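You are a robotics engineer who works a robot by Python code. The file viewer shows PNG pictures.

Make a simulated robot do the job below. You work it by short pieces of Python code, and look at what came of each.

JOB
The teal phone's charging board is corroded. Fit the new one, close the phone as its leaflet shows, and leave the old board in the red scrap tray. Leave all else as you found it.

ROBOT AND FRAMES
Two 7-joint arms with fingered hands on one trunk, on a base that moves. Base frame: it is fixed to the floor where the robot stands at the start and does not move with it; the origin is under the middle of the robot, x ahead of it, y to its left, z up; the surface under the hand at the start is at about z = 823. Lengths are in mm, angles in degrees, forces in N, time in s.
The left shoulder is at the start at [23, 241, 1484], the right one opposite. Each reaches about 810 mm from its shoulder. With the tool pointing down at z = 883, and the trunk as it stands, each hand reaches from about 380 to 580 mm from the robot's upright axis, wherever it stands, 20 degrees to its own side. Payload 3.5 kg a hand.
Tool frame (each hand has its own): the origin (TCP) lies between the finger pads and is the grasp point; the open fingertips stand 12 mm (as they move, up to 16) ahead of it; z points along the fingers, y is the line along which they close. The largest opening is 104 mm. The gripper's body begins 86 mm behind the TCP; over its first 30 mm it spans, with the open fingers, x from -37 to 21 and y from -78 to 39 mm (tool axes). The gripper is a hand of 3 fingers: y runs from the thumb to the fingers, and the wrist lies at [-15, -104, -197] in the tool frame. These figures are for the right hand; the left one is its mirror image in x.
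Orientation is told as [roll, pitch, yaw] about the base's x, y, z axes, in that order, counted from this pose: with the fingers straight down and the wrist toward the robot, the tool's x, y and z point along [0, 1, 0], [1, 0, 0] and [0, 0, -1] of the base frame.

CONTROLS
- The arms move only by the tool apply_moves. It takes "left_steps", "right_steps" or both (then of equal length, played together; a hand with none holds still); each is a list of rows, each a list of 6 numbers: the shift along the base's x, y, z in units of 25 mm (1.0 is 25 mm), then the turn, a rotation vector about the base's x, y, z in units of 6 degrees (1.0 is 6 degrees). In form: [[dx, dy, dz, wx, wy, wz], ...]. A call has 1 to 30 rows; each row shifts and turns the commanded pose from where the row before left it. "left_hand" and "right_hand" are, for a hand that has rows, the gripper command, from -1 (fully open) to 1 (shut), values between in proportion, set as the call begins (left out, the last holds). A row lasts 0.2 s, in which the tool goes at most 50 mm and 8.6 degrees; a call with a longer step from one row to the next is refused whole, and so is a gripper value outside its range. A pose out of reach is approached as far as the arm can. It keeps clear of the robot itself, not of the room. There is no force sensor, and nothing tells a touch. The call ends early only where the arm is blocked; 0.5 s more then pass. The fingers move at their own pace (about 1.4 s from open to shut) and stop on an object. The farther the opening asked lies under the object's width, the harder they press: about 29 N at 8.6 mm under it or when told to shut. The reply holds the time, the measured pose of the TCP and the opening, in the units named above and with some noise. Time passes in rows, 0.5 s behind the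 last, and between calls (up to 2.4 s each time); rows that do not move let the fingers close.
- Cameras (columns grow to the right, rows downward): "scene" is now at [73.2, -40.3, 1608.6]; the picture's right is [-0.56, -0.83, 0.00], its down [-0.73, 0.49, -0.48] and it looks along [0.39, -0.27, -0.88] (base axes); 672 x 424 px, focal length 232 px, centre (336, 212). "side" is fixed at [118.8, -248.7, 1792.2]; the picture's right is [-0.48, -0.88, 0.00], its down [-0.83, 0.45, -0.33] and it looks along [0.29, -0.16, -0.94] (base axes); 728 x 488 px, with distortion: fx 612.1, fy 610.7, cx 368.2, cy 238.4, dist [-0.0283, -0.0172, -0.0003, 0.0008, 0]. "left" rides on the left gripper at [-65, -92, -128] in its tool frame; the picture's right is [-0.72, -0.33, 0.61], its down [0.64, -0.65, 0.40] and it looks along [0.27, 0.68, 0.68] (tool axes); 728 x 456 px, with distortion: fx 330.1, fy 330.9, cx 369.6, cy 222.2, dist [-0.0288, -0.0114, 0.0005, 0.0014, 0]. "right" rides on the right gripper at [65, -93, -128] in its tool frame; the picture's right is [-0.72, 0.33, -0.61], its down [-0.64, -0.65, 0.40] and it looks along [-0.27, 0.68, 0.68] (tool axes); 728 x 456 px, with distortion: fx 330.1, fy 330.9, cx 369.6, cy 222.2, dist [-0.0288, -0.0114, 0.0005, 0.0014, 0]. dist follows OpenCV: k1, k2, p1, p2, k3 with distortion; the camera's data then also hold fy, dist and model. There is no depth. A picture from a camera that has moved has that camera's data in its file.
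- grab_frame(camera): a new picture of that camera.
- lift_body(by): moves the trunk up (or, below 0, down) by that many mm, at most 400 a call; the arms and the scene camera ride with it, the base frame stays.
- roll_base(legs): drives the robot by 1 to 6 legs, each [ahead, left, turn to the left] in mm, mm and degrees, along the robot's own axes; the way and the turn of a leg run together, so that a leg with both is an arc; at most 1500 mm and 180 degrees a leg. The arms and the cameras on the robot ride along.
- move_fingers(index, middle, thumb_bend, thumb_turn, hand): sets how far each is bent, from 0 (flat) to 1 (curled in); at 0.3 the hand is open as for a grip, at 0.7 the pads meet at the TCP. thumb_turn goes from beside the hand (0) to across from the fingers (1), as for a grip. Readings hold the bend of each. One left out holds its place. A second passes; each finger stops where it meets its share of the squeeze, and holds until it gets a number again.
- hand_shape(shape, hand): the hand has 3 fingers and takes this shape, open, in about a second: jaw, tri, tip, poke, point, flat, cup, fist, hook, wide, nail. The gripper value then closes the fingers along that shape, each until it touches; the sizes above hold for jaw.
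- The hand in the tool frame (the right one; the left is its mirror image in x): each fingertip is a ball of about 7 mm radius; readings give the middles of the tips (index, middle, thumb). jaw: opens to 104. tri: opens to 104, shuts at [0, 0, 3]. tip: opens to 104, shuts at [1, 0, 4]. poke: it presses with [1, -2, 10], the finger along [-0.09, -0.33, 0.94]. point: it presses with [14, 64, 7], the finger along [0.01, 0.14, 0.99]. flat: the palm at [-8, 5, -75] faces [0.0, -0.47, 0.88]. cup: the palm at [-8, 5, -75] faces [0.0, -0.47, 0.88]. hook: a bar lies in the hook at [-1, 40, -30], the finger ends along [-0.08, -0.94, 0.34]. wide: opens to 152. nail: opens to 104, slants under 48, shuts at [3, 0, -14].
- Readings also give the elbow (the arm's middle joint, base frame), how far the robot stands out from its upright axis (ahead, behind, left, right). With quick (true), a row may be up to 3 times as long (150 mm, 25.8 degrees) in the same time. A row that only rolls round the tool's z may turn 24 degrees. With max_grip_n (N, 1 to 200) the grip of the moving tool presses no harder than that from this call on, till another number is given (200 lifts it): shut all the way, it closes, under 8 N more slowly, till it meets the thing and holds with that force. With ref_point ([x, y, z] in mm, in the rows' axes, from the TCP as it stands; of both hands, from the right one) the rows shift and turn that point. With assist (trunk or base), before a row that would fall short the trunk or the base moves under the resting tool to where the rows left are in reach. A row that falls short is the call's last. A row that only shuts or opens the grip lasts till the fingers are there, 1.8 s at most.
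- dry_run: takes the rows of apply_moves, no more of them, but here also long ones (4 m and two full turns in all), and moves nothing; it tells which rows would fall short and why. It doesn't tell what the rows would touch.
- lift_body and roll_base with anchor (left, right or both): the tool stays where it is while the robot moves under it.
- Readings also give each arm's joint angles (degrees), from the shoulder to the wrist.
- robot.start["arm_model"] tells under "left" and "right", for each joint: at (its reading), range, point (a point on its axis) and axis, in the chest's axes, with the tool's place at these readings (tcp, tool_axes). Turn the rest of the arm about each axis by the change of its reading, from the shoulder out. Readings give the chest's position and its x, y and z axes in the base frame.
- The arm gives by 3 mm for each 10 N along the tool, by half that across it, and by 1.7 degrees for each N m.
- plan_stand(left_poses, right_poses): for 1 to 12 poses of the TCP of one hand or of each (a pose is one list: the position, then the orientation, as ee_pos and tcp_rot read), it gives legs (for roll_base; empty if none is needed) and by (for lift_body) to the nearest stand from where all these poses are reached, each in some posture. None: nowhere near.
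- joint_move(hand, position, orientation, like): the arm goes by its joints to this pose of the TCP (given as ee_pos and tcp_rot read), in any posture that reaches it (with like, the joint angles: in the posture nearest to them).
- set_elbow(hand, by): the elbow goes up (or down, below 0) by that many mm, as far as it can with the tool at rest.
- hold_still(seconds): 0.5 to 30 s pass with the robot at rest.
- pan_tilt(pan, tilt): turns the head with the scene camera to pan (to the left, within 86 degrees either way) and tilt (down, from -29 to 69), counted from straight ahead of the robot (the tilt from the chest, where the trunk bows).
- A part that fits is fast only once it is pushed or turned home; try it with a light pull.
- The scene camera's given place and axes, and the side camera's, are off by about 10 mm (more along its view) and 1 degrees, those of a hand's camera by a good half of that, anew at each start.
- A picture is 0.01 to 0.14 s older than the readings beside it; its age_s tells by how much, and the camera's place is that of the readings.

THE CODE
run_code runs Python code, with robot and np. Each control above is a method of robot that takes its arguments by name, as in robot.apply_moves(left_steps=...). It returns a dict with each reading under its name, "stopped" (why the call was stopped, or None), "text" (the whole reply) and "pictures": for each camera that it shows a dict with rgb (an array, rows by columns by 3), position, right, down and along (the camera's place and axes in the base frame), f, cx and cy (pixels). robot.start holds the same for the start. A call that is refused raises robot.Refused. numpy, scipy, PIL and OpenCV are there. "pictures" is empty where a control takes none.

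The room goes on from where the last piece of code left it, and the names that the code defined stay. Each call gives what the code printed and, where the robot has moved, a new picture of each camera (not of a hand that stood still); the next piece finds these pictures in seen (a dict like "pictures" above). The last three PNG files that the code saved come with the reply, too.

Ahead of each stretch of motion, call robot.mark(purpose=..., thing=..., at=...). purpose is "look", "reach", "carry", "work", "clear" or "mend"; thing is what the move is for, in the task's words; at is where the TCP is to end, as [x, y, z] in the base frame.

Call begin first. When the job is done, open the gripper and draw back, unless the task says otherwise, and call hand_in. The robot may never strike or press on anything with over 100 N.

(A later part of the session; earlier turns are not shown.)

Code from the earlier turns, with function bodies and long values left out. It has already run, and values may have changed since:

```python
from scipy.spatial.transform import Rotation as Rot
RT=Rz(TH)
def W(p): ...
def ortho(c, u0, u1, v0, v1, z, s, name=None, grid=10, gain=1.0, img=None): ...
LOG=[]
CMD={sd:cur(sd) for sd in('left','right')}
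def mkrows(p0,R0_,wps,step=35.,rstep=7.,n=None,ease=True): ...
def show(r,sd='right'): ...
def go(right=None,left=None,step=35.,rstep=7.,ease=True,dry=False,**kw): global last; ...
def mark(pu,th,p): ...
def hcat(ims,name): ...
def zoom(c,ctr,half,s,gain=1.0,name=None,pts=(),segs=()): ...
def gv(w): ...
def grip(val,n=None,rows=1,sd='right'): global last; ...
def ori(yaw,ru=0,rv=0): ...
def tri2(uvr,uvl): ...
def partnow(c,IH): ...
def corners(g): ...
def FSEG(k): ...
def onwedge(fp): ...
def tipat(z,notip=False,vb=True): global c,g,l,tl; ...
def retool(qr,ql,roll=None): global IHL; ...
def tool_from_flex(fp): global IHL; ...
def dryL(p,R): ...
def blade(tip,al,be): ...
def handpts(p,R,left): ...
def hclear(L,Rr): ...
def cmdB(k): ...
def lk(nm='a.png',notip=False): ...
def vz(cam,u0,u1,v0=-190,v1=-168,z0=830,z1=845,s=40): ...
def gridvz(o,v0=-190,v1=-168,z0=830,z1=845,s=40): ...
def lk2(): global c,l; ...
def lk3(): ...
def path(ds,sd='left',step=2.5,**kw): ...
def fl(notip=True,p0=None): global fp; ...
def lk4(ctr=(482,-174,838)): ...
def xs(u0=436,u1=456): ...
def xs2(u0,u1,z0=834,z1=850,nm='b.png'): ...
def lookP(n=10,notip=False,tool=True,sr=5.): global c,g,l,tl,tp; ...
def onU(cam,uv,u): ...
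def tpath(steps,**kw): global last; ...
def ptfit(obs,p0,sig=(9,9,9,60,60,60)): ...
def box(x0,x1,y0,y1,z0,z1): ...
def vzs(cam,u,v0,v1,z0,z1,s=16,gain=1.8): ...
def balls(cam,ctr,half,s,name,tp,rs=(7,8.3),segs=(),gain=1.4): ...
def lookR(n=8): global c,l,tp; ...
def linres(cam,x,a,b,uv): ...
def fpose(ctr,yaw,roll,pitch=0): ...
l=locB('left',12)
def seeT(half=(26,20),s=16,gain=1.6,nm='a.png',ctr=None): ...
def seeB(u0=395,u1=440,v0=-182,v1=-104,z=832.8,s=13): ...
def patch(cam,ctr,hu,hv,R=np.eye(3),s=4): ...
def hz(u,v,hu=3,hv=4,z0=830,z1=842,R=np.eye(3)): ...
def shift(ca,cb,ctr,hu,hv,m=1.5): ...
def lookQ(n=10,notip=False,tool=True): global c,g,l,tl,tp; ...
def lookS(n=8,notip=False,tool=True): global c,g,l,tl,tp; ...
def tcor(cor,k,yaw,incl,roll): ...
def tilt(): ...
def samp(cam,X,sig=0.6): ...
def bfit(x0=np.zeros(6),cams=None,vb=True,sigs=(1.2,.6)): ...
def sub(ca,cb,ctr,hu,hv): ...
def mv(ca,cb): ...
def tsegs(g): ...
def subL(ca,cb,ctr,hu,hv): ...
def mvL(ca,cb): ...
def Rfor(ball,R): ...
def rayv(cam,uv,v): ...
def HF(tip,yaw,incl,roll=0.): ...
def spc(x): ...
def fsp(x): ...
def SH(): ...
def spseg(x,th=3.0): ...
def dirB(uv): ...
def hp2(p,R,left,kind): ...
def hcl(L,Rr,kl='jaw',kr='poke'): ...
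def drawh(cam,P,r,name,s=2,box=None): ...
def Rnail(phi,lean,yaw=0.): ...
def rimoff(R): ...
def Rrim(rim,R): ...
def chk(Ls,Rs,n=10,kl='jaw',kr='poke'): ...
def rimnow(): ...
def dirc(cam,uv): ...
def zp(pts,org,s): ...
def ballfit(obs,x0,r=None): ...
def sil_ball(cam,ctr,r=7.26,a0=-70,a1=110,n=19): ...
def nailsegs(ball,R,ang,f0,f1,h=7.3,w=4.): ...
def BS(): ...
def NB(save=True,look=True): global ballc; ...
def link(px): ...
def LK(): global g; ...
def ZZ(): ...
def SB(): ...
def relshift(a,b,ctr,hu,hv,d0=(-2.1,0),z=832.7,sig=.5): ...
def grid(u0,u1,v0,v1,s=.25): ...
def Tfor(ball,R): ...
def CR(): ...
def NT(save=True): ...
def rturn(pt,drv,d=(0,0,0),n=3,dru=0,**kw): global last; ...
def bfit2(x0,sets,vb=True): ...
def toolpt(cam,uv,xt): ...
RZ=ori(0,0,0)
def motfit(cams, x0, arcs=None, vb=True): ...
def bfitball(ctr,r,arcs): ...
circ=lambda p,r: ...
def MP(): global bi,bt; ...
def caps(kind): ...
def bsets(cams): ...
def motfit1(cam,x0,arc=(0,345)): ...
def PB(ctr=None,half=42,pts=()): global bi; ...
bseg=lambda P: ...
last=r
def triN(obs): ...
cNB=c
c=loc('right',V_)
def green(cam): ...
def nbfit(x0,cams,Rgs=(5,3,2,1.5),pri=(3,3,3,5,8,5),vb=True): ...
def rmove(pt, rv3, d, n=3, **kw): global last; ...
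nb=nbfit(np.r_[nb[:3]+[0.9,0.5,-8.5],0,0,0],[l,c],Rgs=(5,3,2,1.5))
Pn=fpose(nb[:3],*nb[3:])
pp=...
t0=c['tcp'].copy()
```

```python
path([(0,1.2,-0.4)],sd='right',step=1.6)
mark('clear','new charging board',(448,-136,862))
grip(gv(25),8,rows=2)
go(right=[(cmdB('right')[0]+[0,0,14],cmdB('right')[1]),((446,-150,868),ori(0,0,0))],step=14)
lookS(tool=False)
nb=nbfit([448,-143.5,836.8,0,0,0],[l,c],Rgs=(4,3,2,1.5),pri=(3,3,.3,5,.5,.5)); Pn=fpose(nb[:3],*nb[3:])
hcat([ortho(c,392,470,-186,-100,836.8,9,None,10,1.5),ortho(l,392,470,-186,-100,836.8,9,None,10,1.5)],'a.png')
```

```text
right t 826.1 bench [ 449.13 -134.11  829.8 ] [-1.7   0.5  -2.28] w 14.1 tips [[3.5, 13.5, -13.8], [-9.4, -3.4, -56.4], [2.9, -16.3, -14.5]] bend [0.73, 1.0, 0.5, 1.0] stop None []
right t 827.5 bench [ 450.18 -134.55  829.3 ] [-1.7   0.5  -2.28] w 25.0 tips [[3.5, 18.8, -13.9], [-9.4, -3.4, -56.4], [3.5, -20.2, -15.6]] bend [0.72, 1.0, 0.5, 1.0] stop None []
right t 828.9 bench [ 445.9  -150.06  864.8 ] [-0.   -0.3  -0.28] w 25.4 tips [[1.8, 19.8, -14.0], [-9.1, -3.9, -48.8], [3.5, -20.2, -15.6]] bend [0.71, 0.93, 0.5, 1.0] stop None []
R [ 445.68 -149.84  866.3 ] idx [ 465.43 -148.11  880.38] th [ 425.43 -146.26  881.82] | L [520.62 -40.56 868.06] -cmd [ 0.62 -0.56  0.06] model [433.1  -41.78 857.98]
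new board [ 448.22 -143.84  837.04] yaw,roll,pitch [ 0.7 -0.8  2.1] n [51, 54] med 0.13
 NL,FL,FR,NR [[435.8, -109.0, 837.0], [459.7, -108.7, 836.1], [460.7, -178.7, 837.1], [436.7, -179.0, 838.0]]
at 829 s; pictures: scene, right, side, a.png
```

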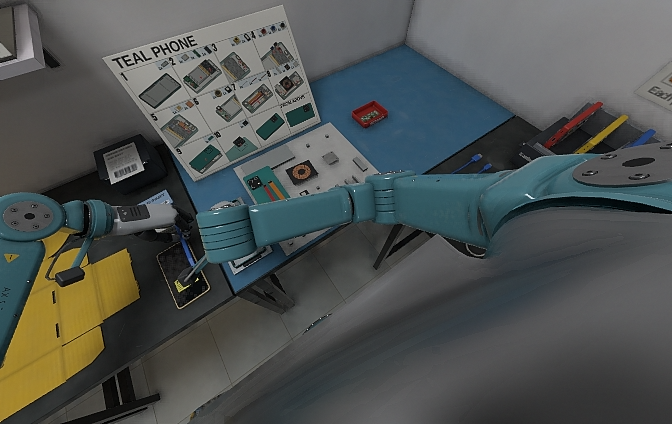

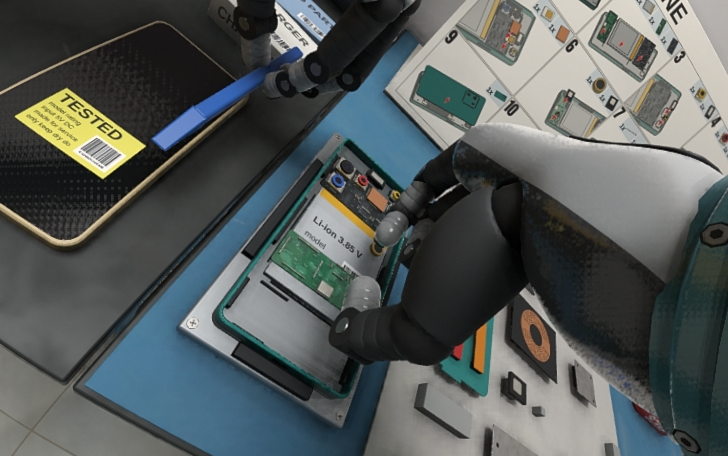

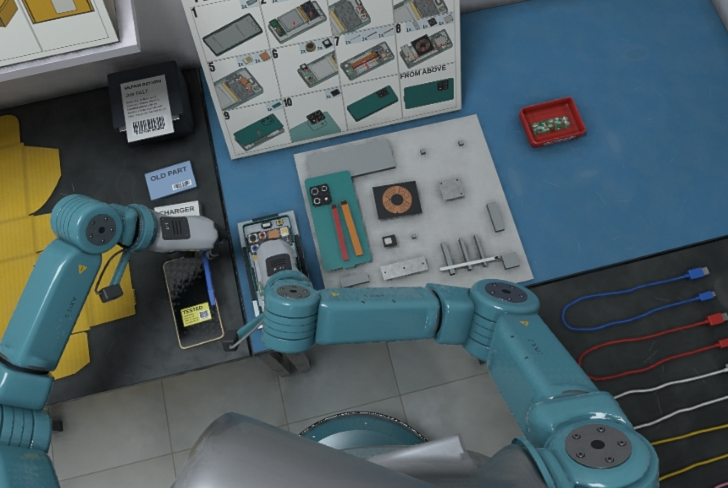

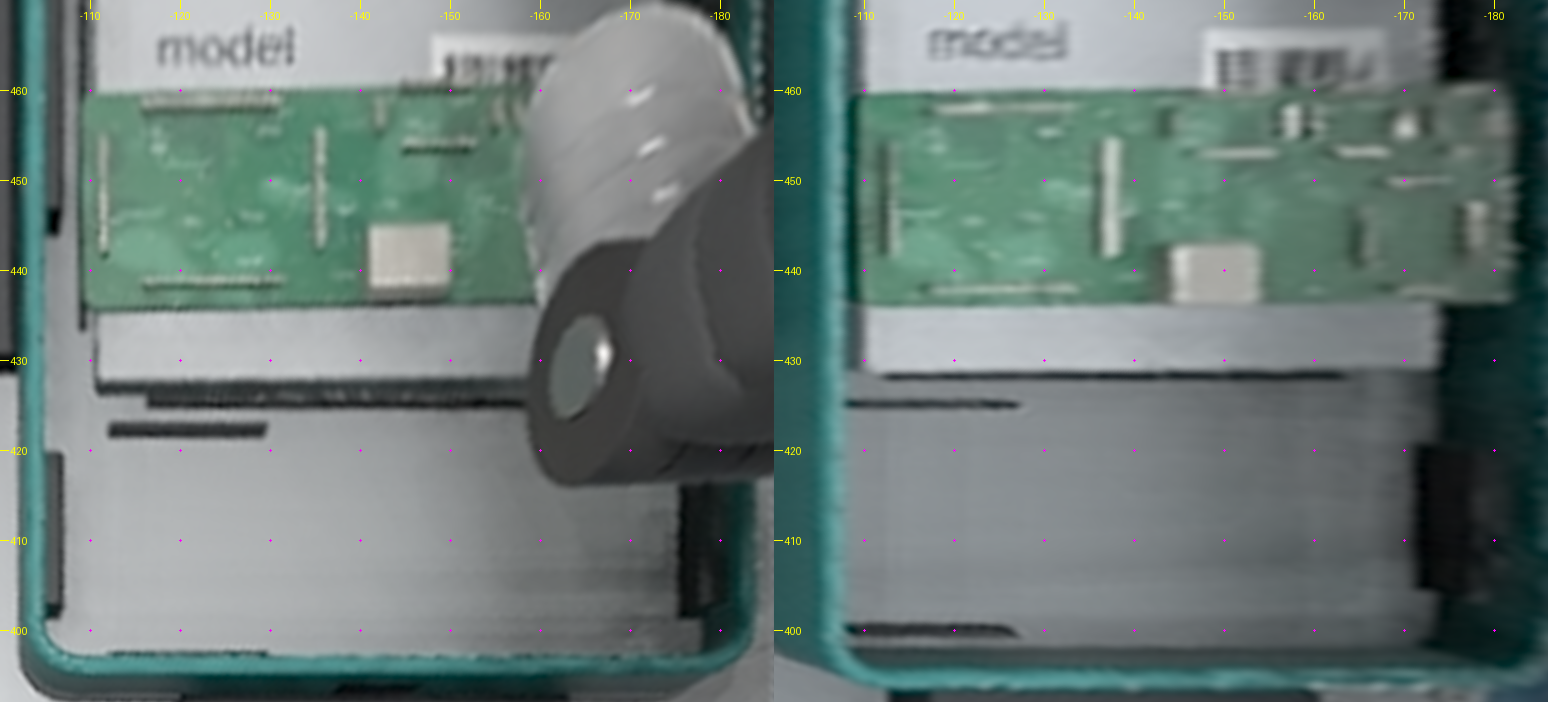

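```python
mark('work','new charging board',Rfor((412,-142.8,839),RZ)[0])
r=robot.hand_shape(shape='poke',hand='right'); last=r; LOG.append(r); show(r)
go(right=[Rfor((448,-144.3,850),RZ)],step=6)
PB(ctr=(440,-143,838),half=66)
```

```text
right t 830.5 bench [ 445.87 -149.97  864.6 ] [ 0.   -0.3  -0.38] w 0.0 tips [[1.3, 6.3, 5.4], [-9.3, -3.1, -45.4], [10.7, 2.0, -37.6]] bend [0.67, 0.91, 1.0, 0.94] stop None []
right t 831.6 bench [ 447.79 -144.29  851.2 ] [ 0.   -0.3  -0.38] w 0.0 tips [[2.0, 1.7, 3.5], [-9.1, -3.9, -47.0], [5.6, -3.1, -40.7]] bend [0.71, 0.93, 1.0, 1.0] stop None []
R [ 447.53 -145.67  853.29] idx [ 449.25 -143.68  849.79] th [ 444.38 -140.01  893.98] | L [520.7  -40.47 868.22] -cmd [ 0.7  -0.47  0.22] model [433.18 -41.67 858.14]
ball(model) [ 448.45 -144.21  849.67] read [ 449.2 -143.7  849.8] R-cmd [ 0.44  0.09 -0.33]
origin (363, 46) s 6.0606060606060606; origin (273, 222) s 6.0606060606060606;
at 832 s; pictures: scene, right, side, a.png
```

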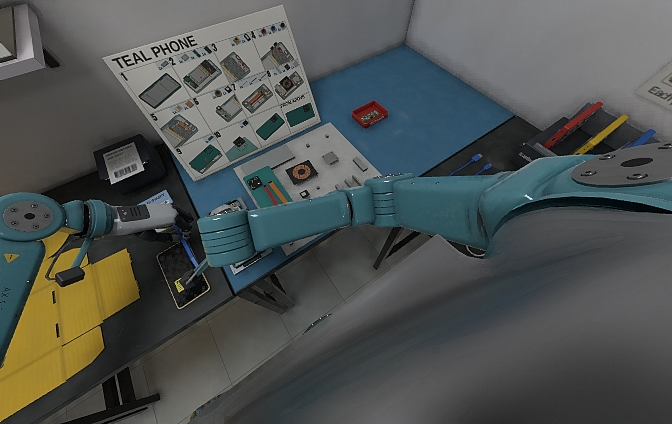

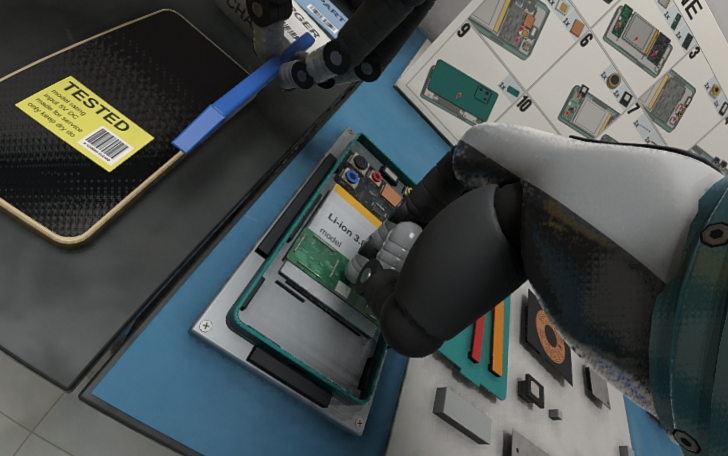

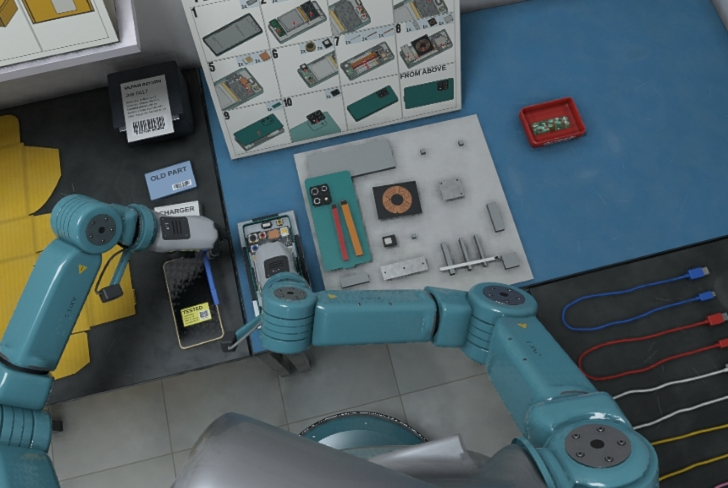

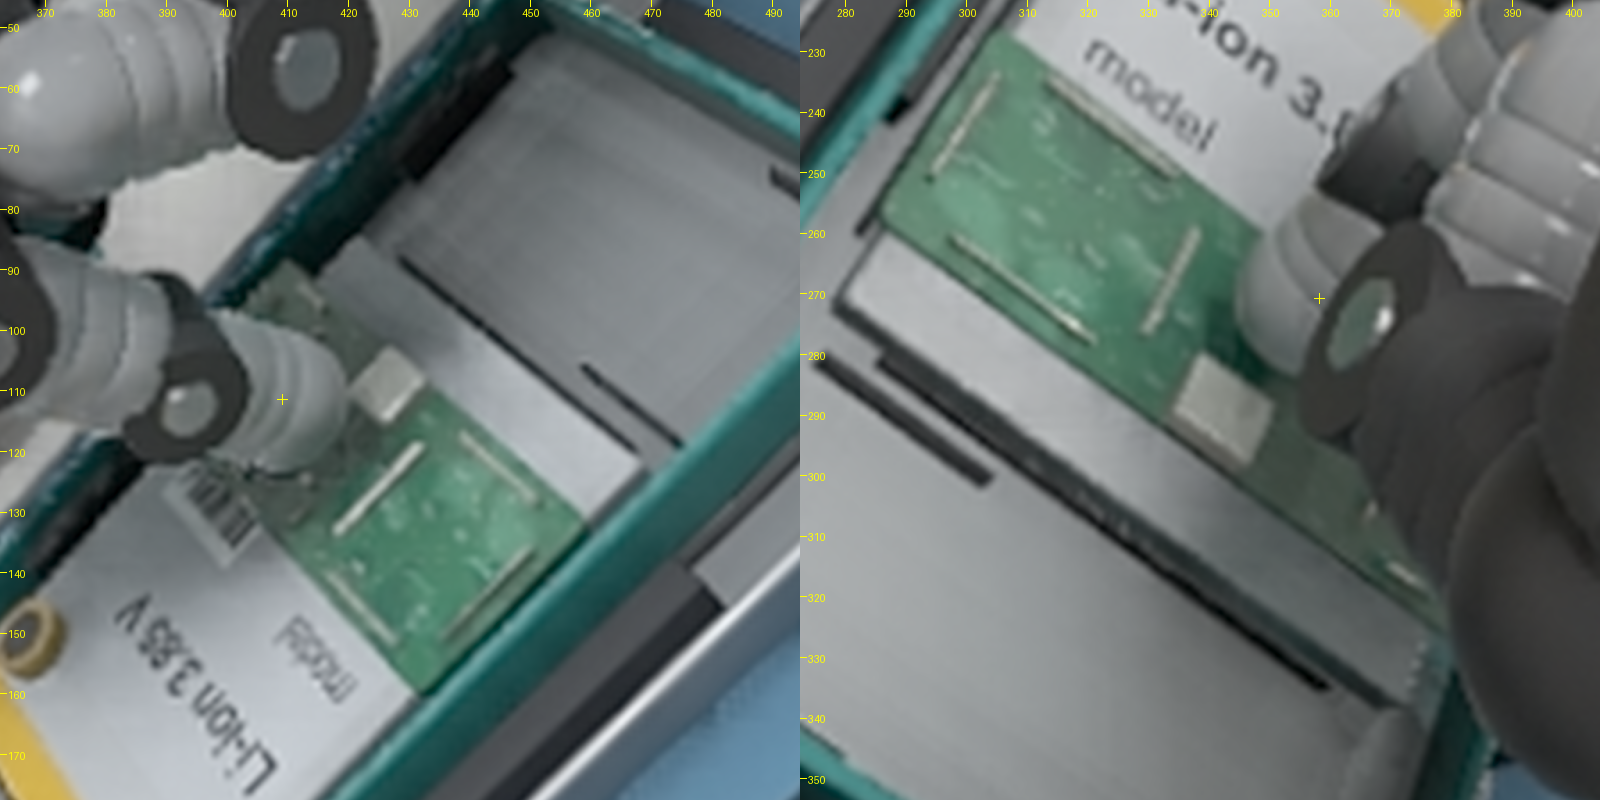

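```python
path([(0.4,0,-4),(0,0,-3.3),(-3,1.4,-0.3),(-9.5,0,0)],sd='right',step=2.8)
PB(ctr=(430,-143,838),half=66)
nb=nbfit([436.5,-143,836.8,0,0,0],[l,c],Rgs=(5,3,2,1.5),pri=(3,3,.1,5,.2,.2))
ortho(c,396,456,-186,-100,836.8,14,'b.png',5,1.5)
```

```text
right t 833.6 bench [ 436.26 -143.72  847.8 ] [ 0.2  -0.4  -0.38] w 0.0 tips [[2.0, 1.7, 3.5], [-9.1, -3.9, -47.0], [5.6, -3.1, -40.7]] bend [0.71, 0.93, 1.0, 1.0] stop None []
R [ 435.99 -143.57  848.29] idx [ 437.74 -141.57  844.82] th [ 432.54 -138.1   888.98] | L [520.65 -40.49 868.09] -cmd [ 0.65 -0.49  0.09] model [433.13 -41.7  858.03]
ball(model) [ 436.94 -142.11  844.69] read [ 437.7 -141.6  844.8] R-cmd [1.   0.79 2.27]
origin (374, 35) s 6.0606060606060606; origin (282, 219) s 6.0606060606060606; new board [ 437.11 -143.24  836.56] yaw,roll,pitch [ 0.9 -0.  -0.2] n [32, 36] med 0.11
 NL,FL,FR,NR [[424.5, -108.4, 836.5], [448.5, -108.1, 836.6], [449.7, -178.0, 836.6], [425.7, -178.4, 836.5]]
at 834 s; pictures: scene, right, side, a.png, b.png
```

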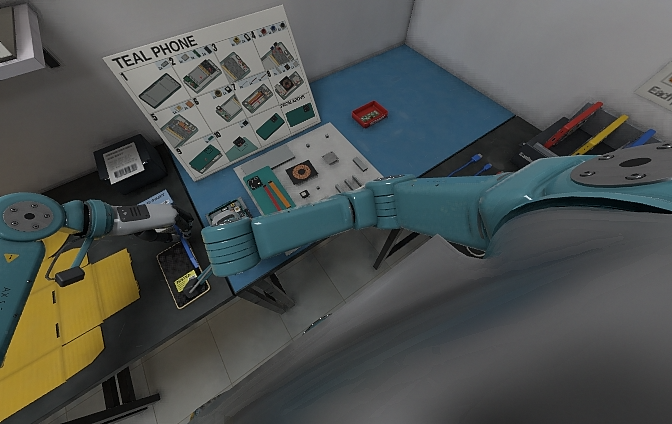

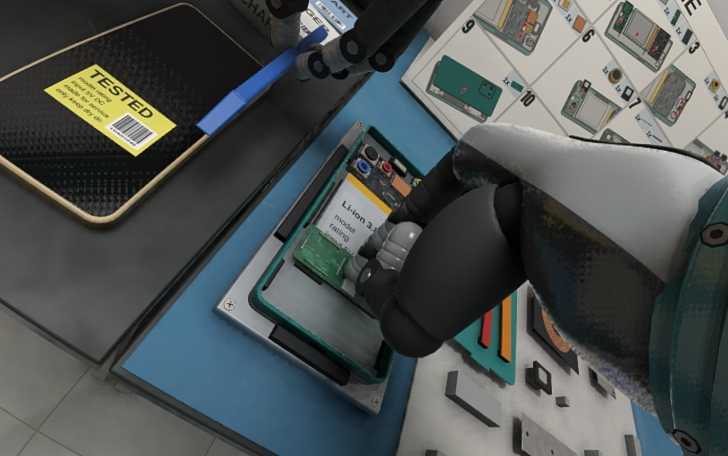

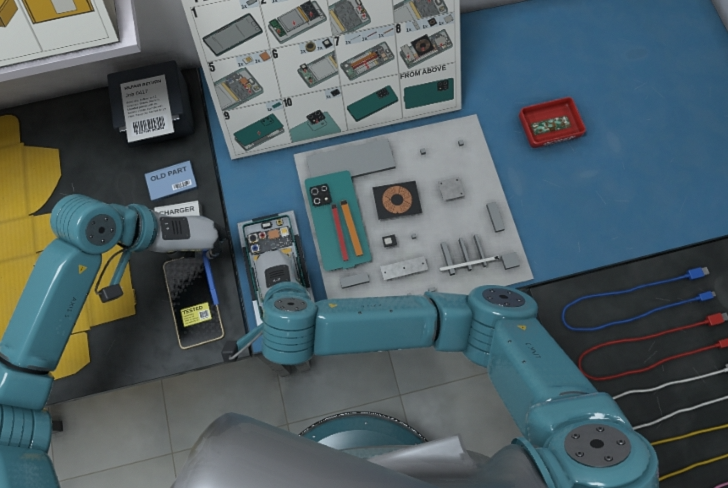

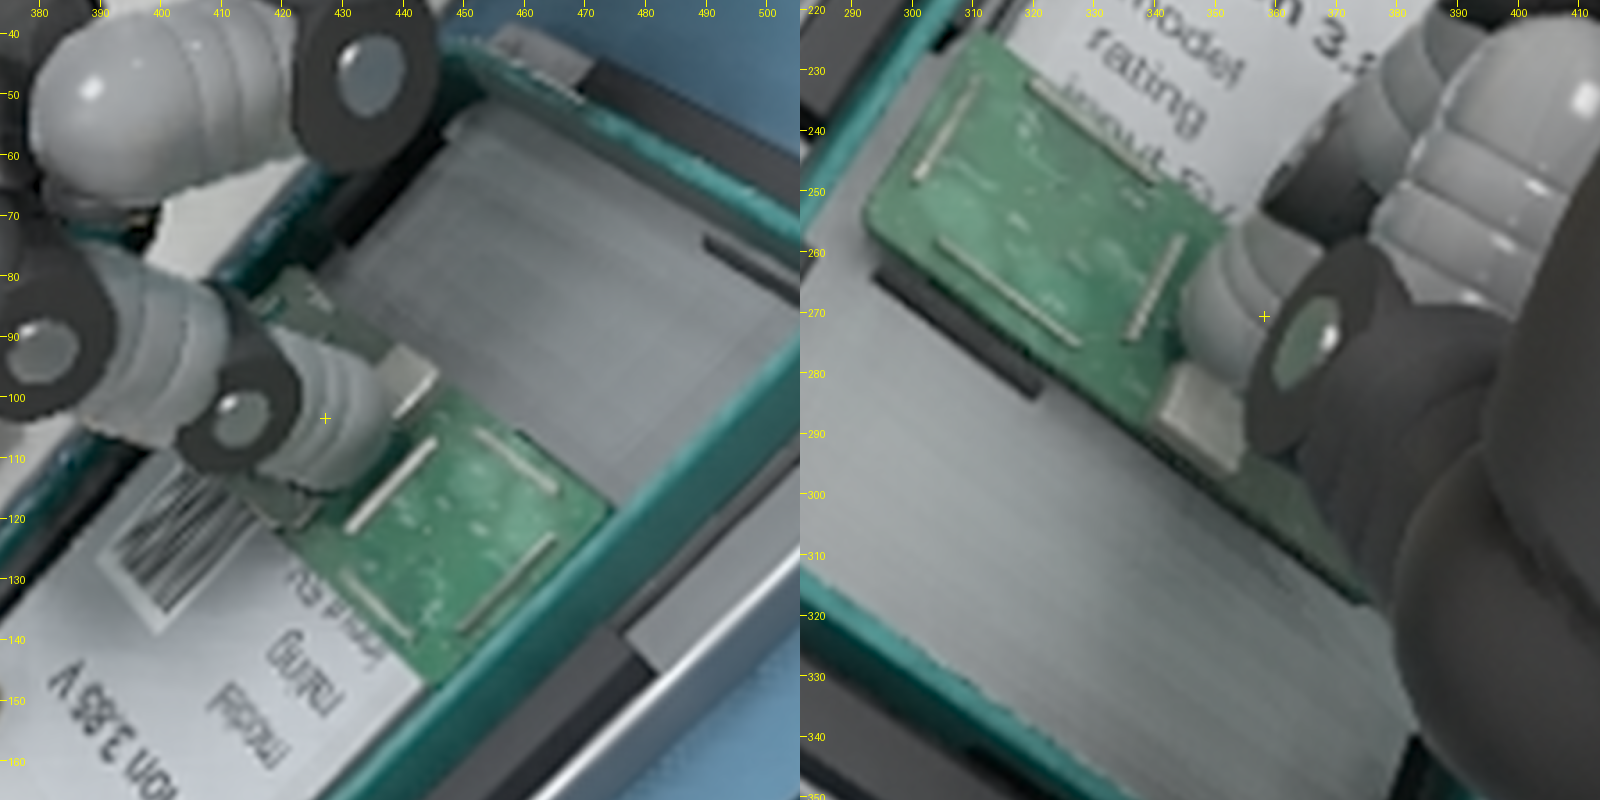

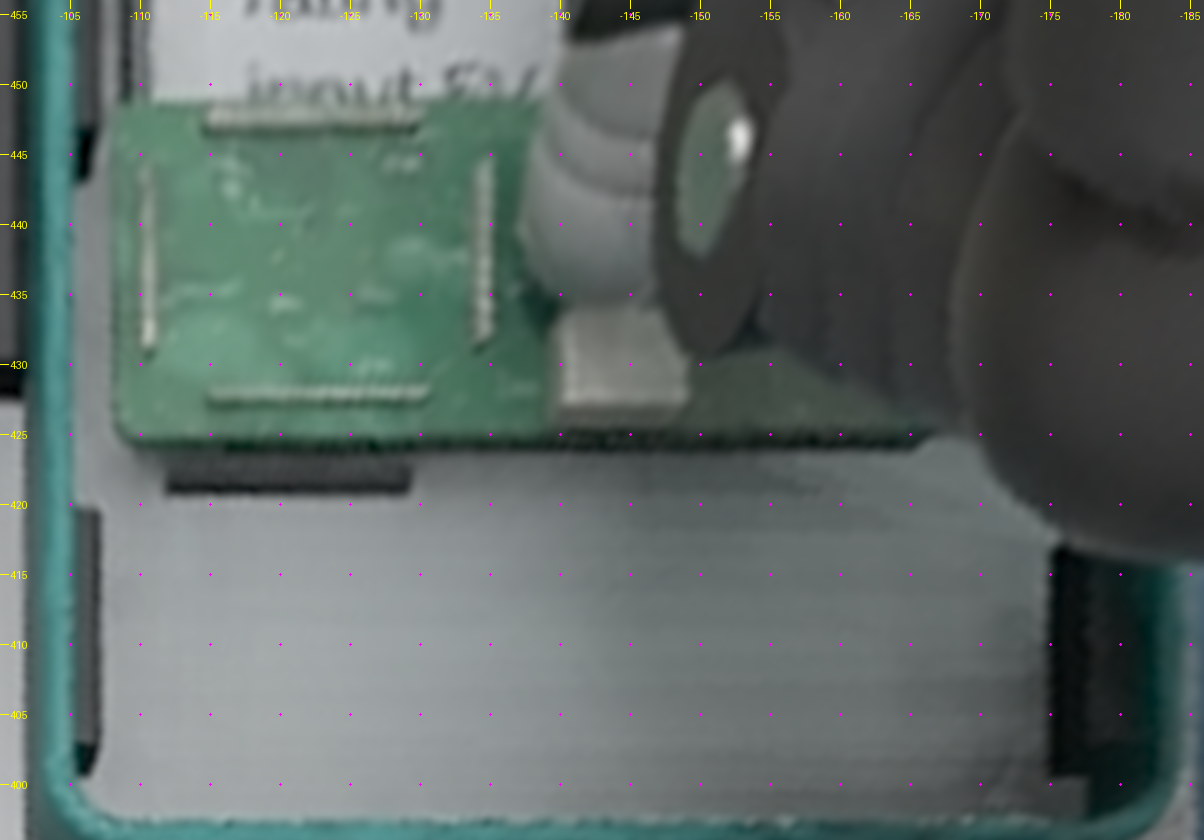

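```python
path([(-3,0.5,0),(-6,0,0),(-5,0,-0.9)],sd='right',step=2.4)
PB(ctr=(420,-143,836),half=66)
nb=nbfit([423.5,-142.9,835.5,0,0,-13],[l,c],Rgs=(6,4,2,1.5),pri=(3,3,1,5,1,6))
```

```text
right t 835.2 bench [ 421.15 -142.54  845.5 ] [-0.   -0.2  -0.28] w 0.0 tips [[2.3, -0.1, 3.5], [-9.1, -3.9, -47.0], [5.6, -3.1, -40.7]] bend [0.71, 0.93, 1.0, 1.0] stop None []
R [ 420.56 -142.62  847.07] idx [ 420.48 -140.32  843.57] th [ 417.31 -137.01  887.76] | L [520.63 -40.67 868.07] -cmd [ 0.63 -0.67  0.07] model [433.11 -41.89 857.98]
ball(model) [ 421.49 -141.16  843.46] read [ 420.5 -140.3  843.6] R-cmd [-0.43  1.24  1.95]
origin (386, 25) s 6.0606060606060606; origin (286, 213) s 6.0606060606060606; new board [ 424.57 -142.28  836.31] yaw,roll,pitch [  0.5  -0.9 -16.6] n [32, 33] med 0.11
 NL,FL,FR,NR [[412.9, -107.4, 832.4], [435.9, -107.2, 839.2], [436.2, -177.2, 840.2], [413.2, -177.4, 833.4]]
at 835 s; pictures: scene, right, side, a.png
```

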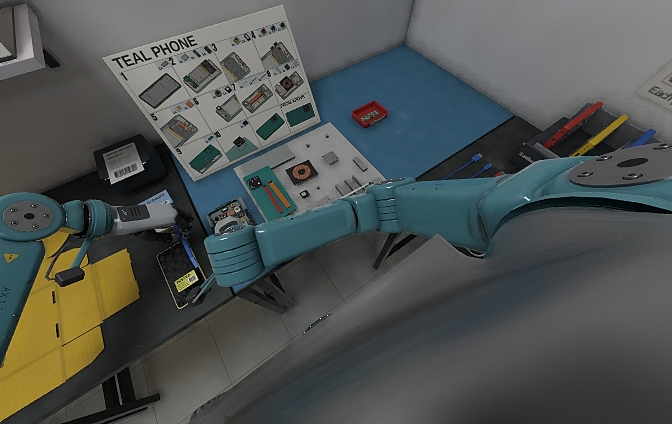

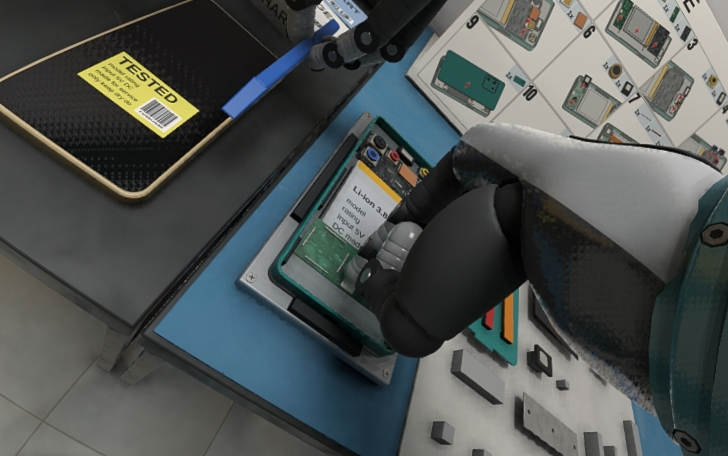

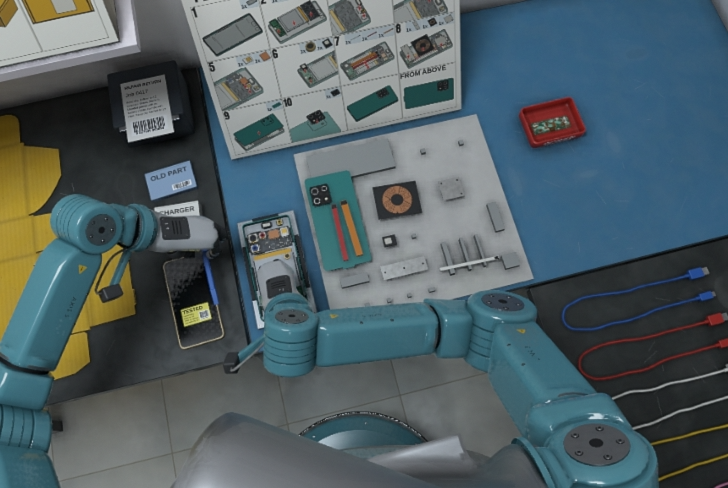

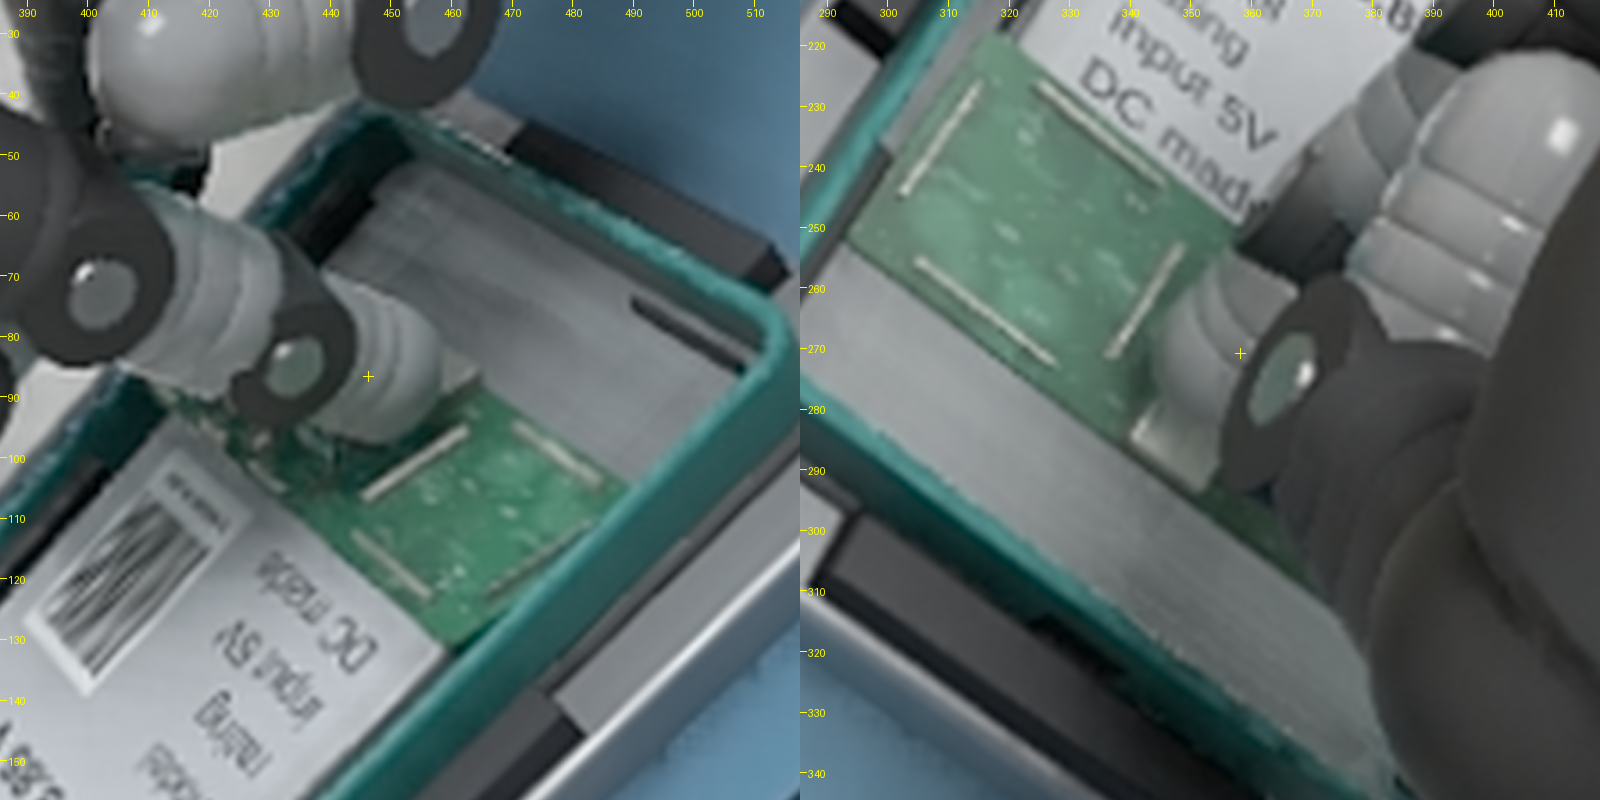

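```python
path([(-4,-0.5,-1.2),(-3.6,-0.2,-1.3)],sd='right',step=1.6)
PB(ctr=(414,-143,836),half=66)
nb=nbfit([415.5,-142.8,833.8,0,0,-5.5],[l,c],Rgs=(6,4,2,1.5),pri=(3,3,.5,5,.5,3))
ortho(c,392,440,-186,-100,833.7,14,'b.png',5,1.5)
```

```text
right t 836.8 bench [ 416.37 -142.05  844.7 ] [ 0.3  -0.5  -0.28] w 0.0 tips [[2.3, -0.1, 3.5], [-9.1, -3.9, -47.0], [6.1, -4.2, -41.6]] bend [0.71, 0.93, 1.0, 1.0] stop None []
R [ 415.86 -142.83  846.07] idx [ 415.81 -140.51  842.57] th [ 411.29 -136.84  887.64] | L [520.71 -40.69 867.9 ] -cmd [ 0.71 -0.69 -0.1 ] model [433.19 -41.89 857.8 ]
ball(model) [ 416.81 -141.36  842.46] read [ 415.8 -140.5  842.6] R-cmd [2.47 1.73 3.45]
origin (393, 17) s 6.0606060606060606; origin (286, 214) s 6.0606060606060606; new board [ 413.82 -138.66  832.63] yaw,roll,pitch [ 0.3 -0.6 -0.4] n [14, 9] med 0.09
 NL,FL,FR,NR [[401.6, -103.7, 832.2], [425.6, -103.6, 832.4], [426.0, -173.6, 833.1], [402.0, -173.7, 832.9]]
at 837 s; pictures: scene, right, side, a.png, b.png
```

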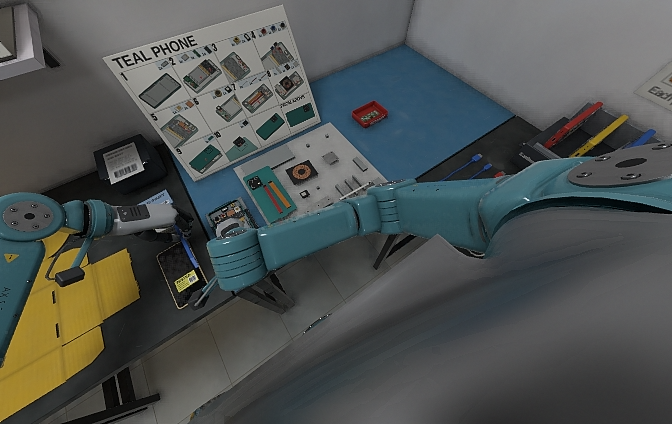

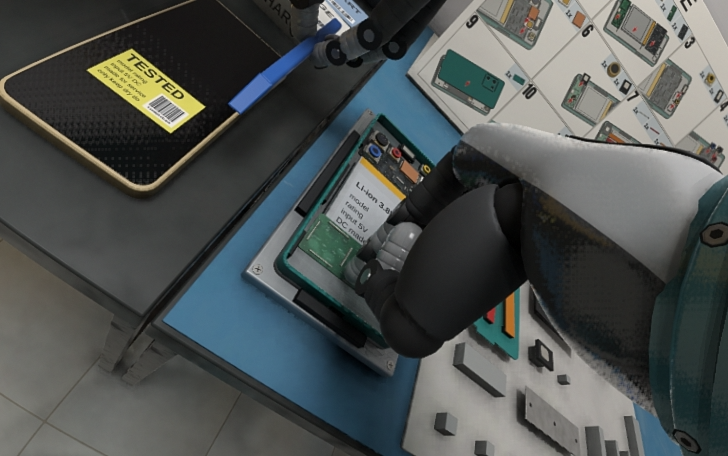

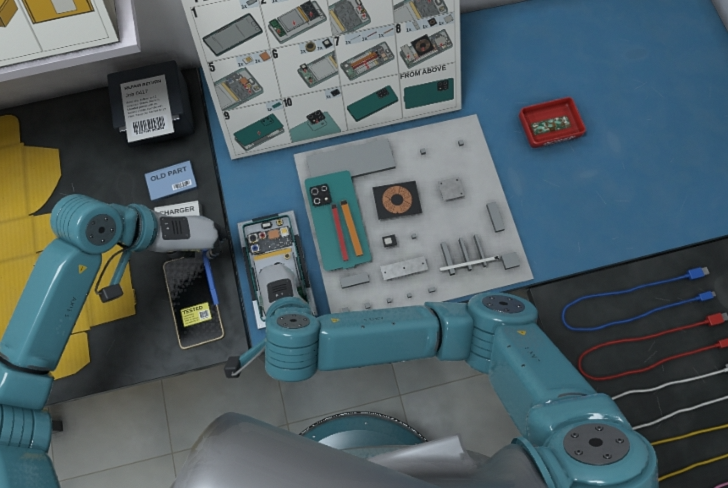

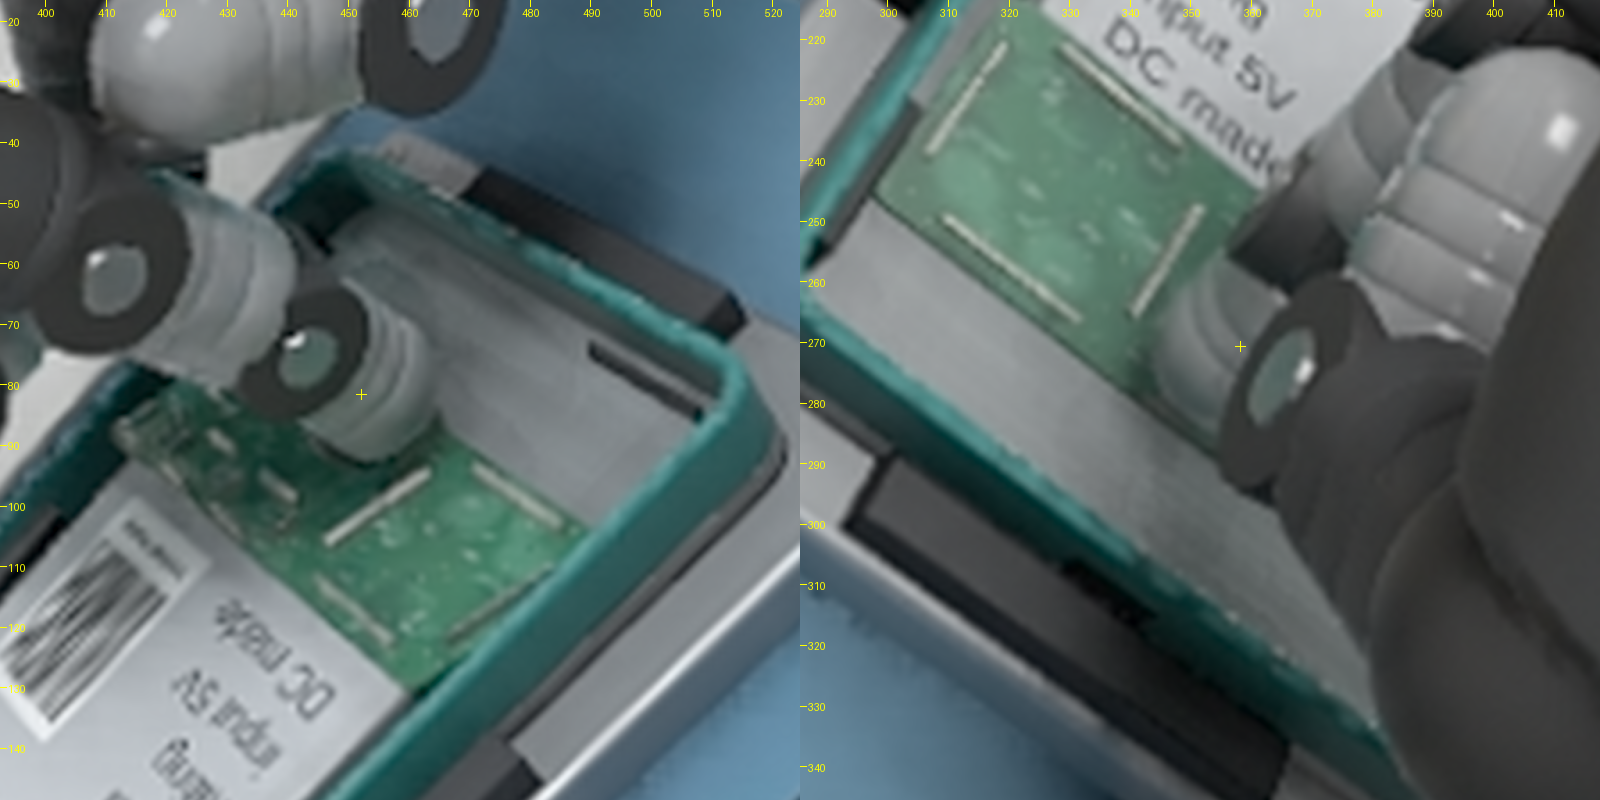

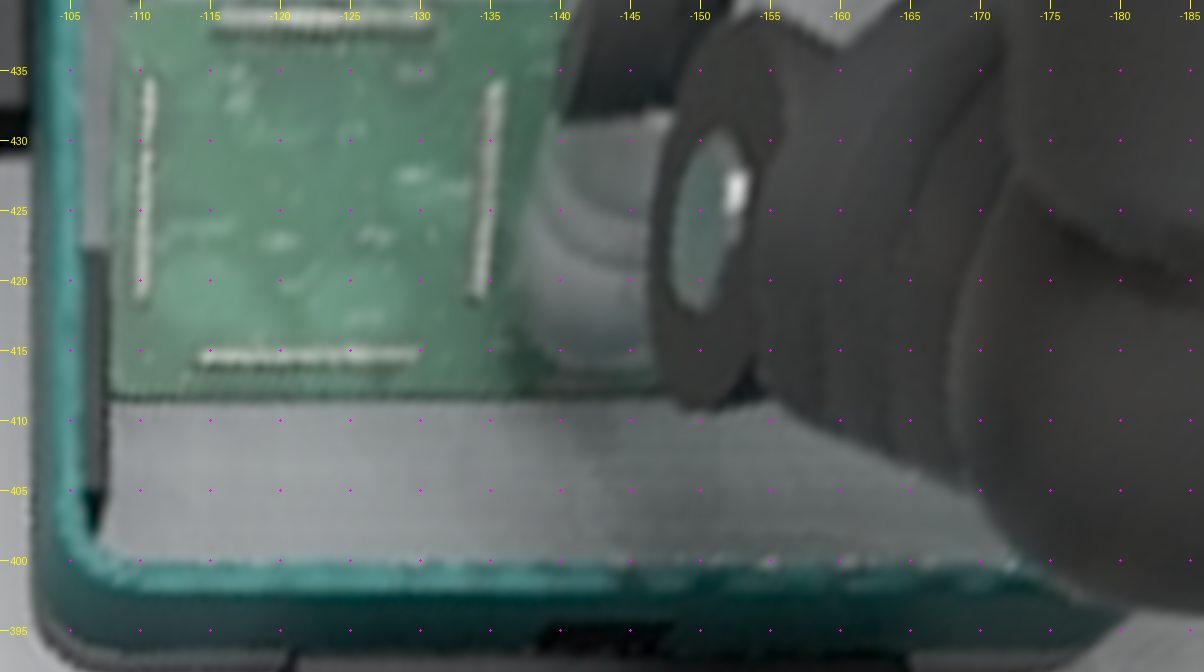

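```python
mark('mend','new charging board',Rfor((436,-147,852),RZ)[0])
path([(2,0.5,5),(3,0,5),(16,-5,3)],sd='right',step=5)
PB(ctr=(420,-143,836),half=66)
nb=nbfit([424,-142.4,835.8,0,0,-15],[l,c],Rgs=(5,3,2,1.5),pri=(3,3,1,5,1,4))
hcat([ortho(c,400,440,-124,-100,835,22,None,5,1.6),ortho(l,400,440,-190,-160,835,22,None,5,2.0)],'b.png')
```

```text
right t 838.3 bench [ 433.43 -146.33  853.9 ] [-0.1  -0.2  -0.28] w 0.0 tips [[2.3, -0.1, 3.5], [-9.1, -3.9, -47.0], [6.1, -4.2, -41.6]] bend [0.71, 0.93, 1.0, 1.0] stop None []
R [ 434.34 -147.35  854.9 ] idx [ 434.26 -145.05  851.4 ] th [ 430.05 -141.18  896.49] | L [520.66 -40.52 868.1 ] -cmd [ 0.66 -0.52  0.1 ] model [433.14 -41.74 858.04]
ball(model) [ 435.27 -145.89  851.29] read [ 434.3 -145.   851.4] R-cmd [-0.05  1.71 -0.72]
origin (386, 25) s 6.0606060606060606; origin (262, 232) s 6.0606060606060606; new board [ 423.85 -143.11  835.95] yaw,roll,pitch [  0.8  -0.1 -15.8] n [34, 48] med 0.16
 NL,FL,FR,NR [[411.8, -108.3, 832.6], [434.9, -108.0, 839.2], [435.9, -177.9, 839.3], [412.8, -178.3, 832.7]]
at 838 s; pictures: scene, right, side, a.png, b.png
```

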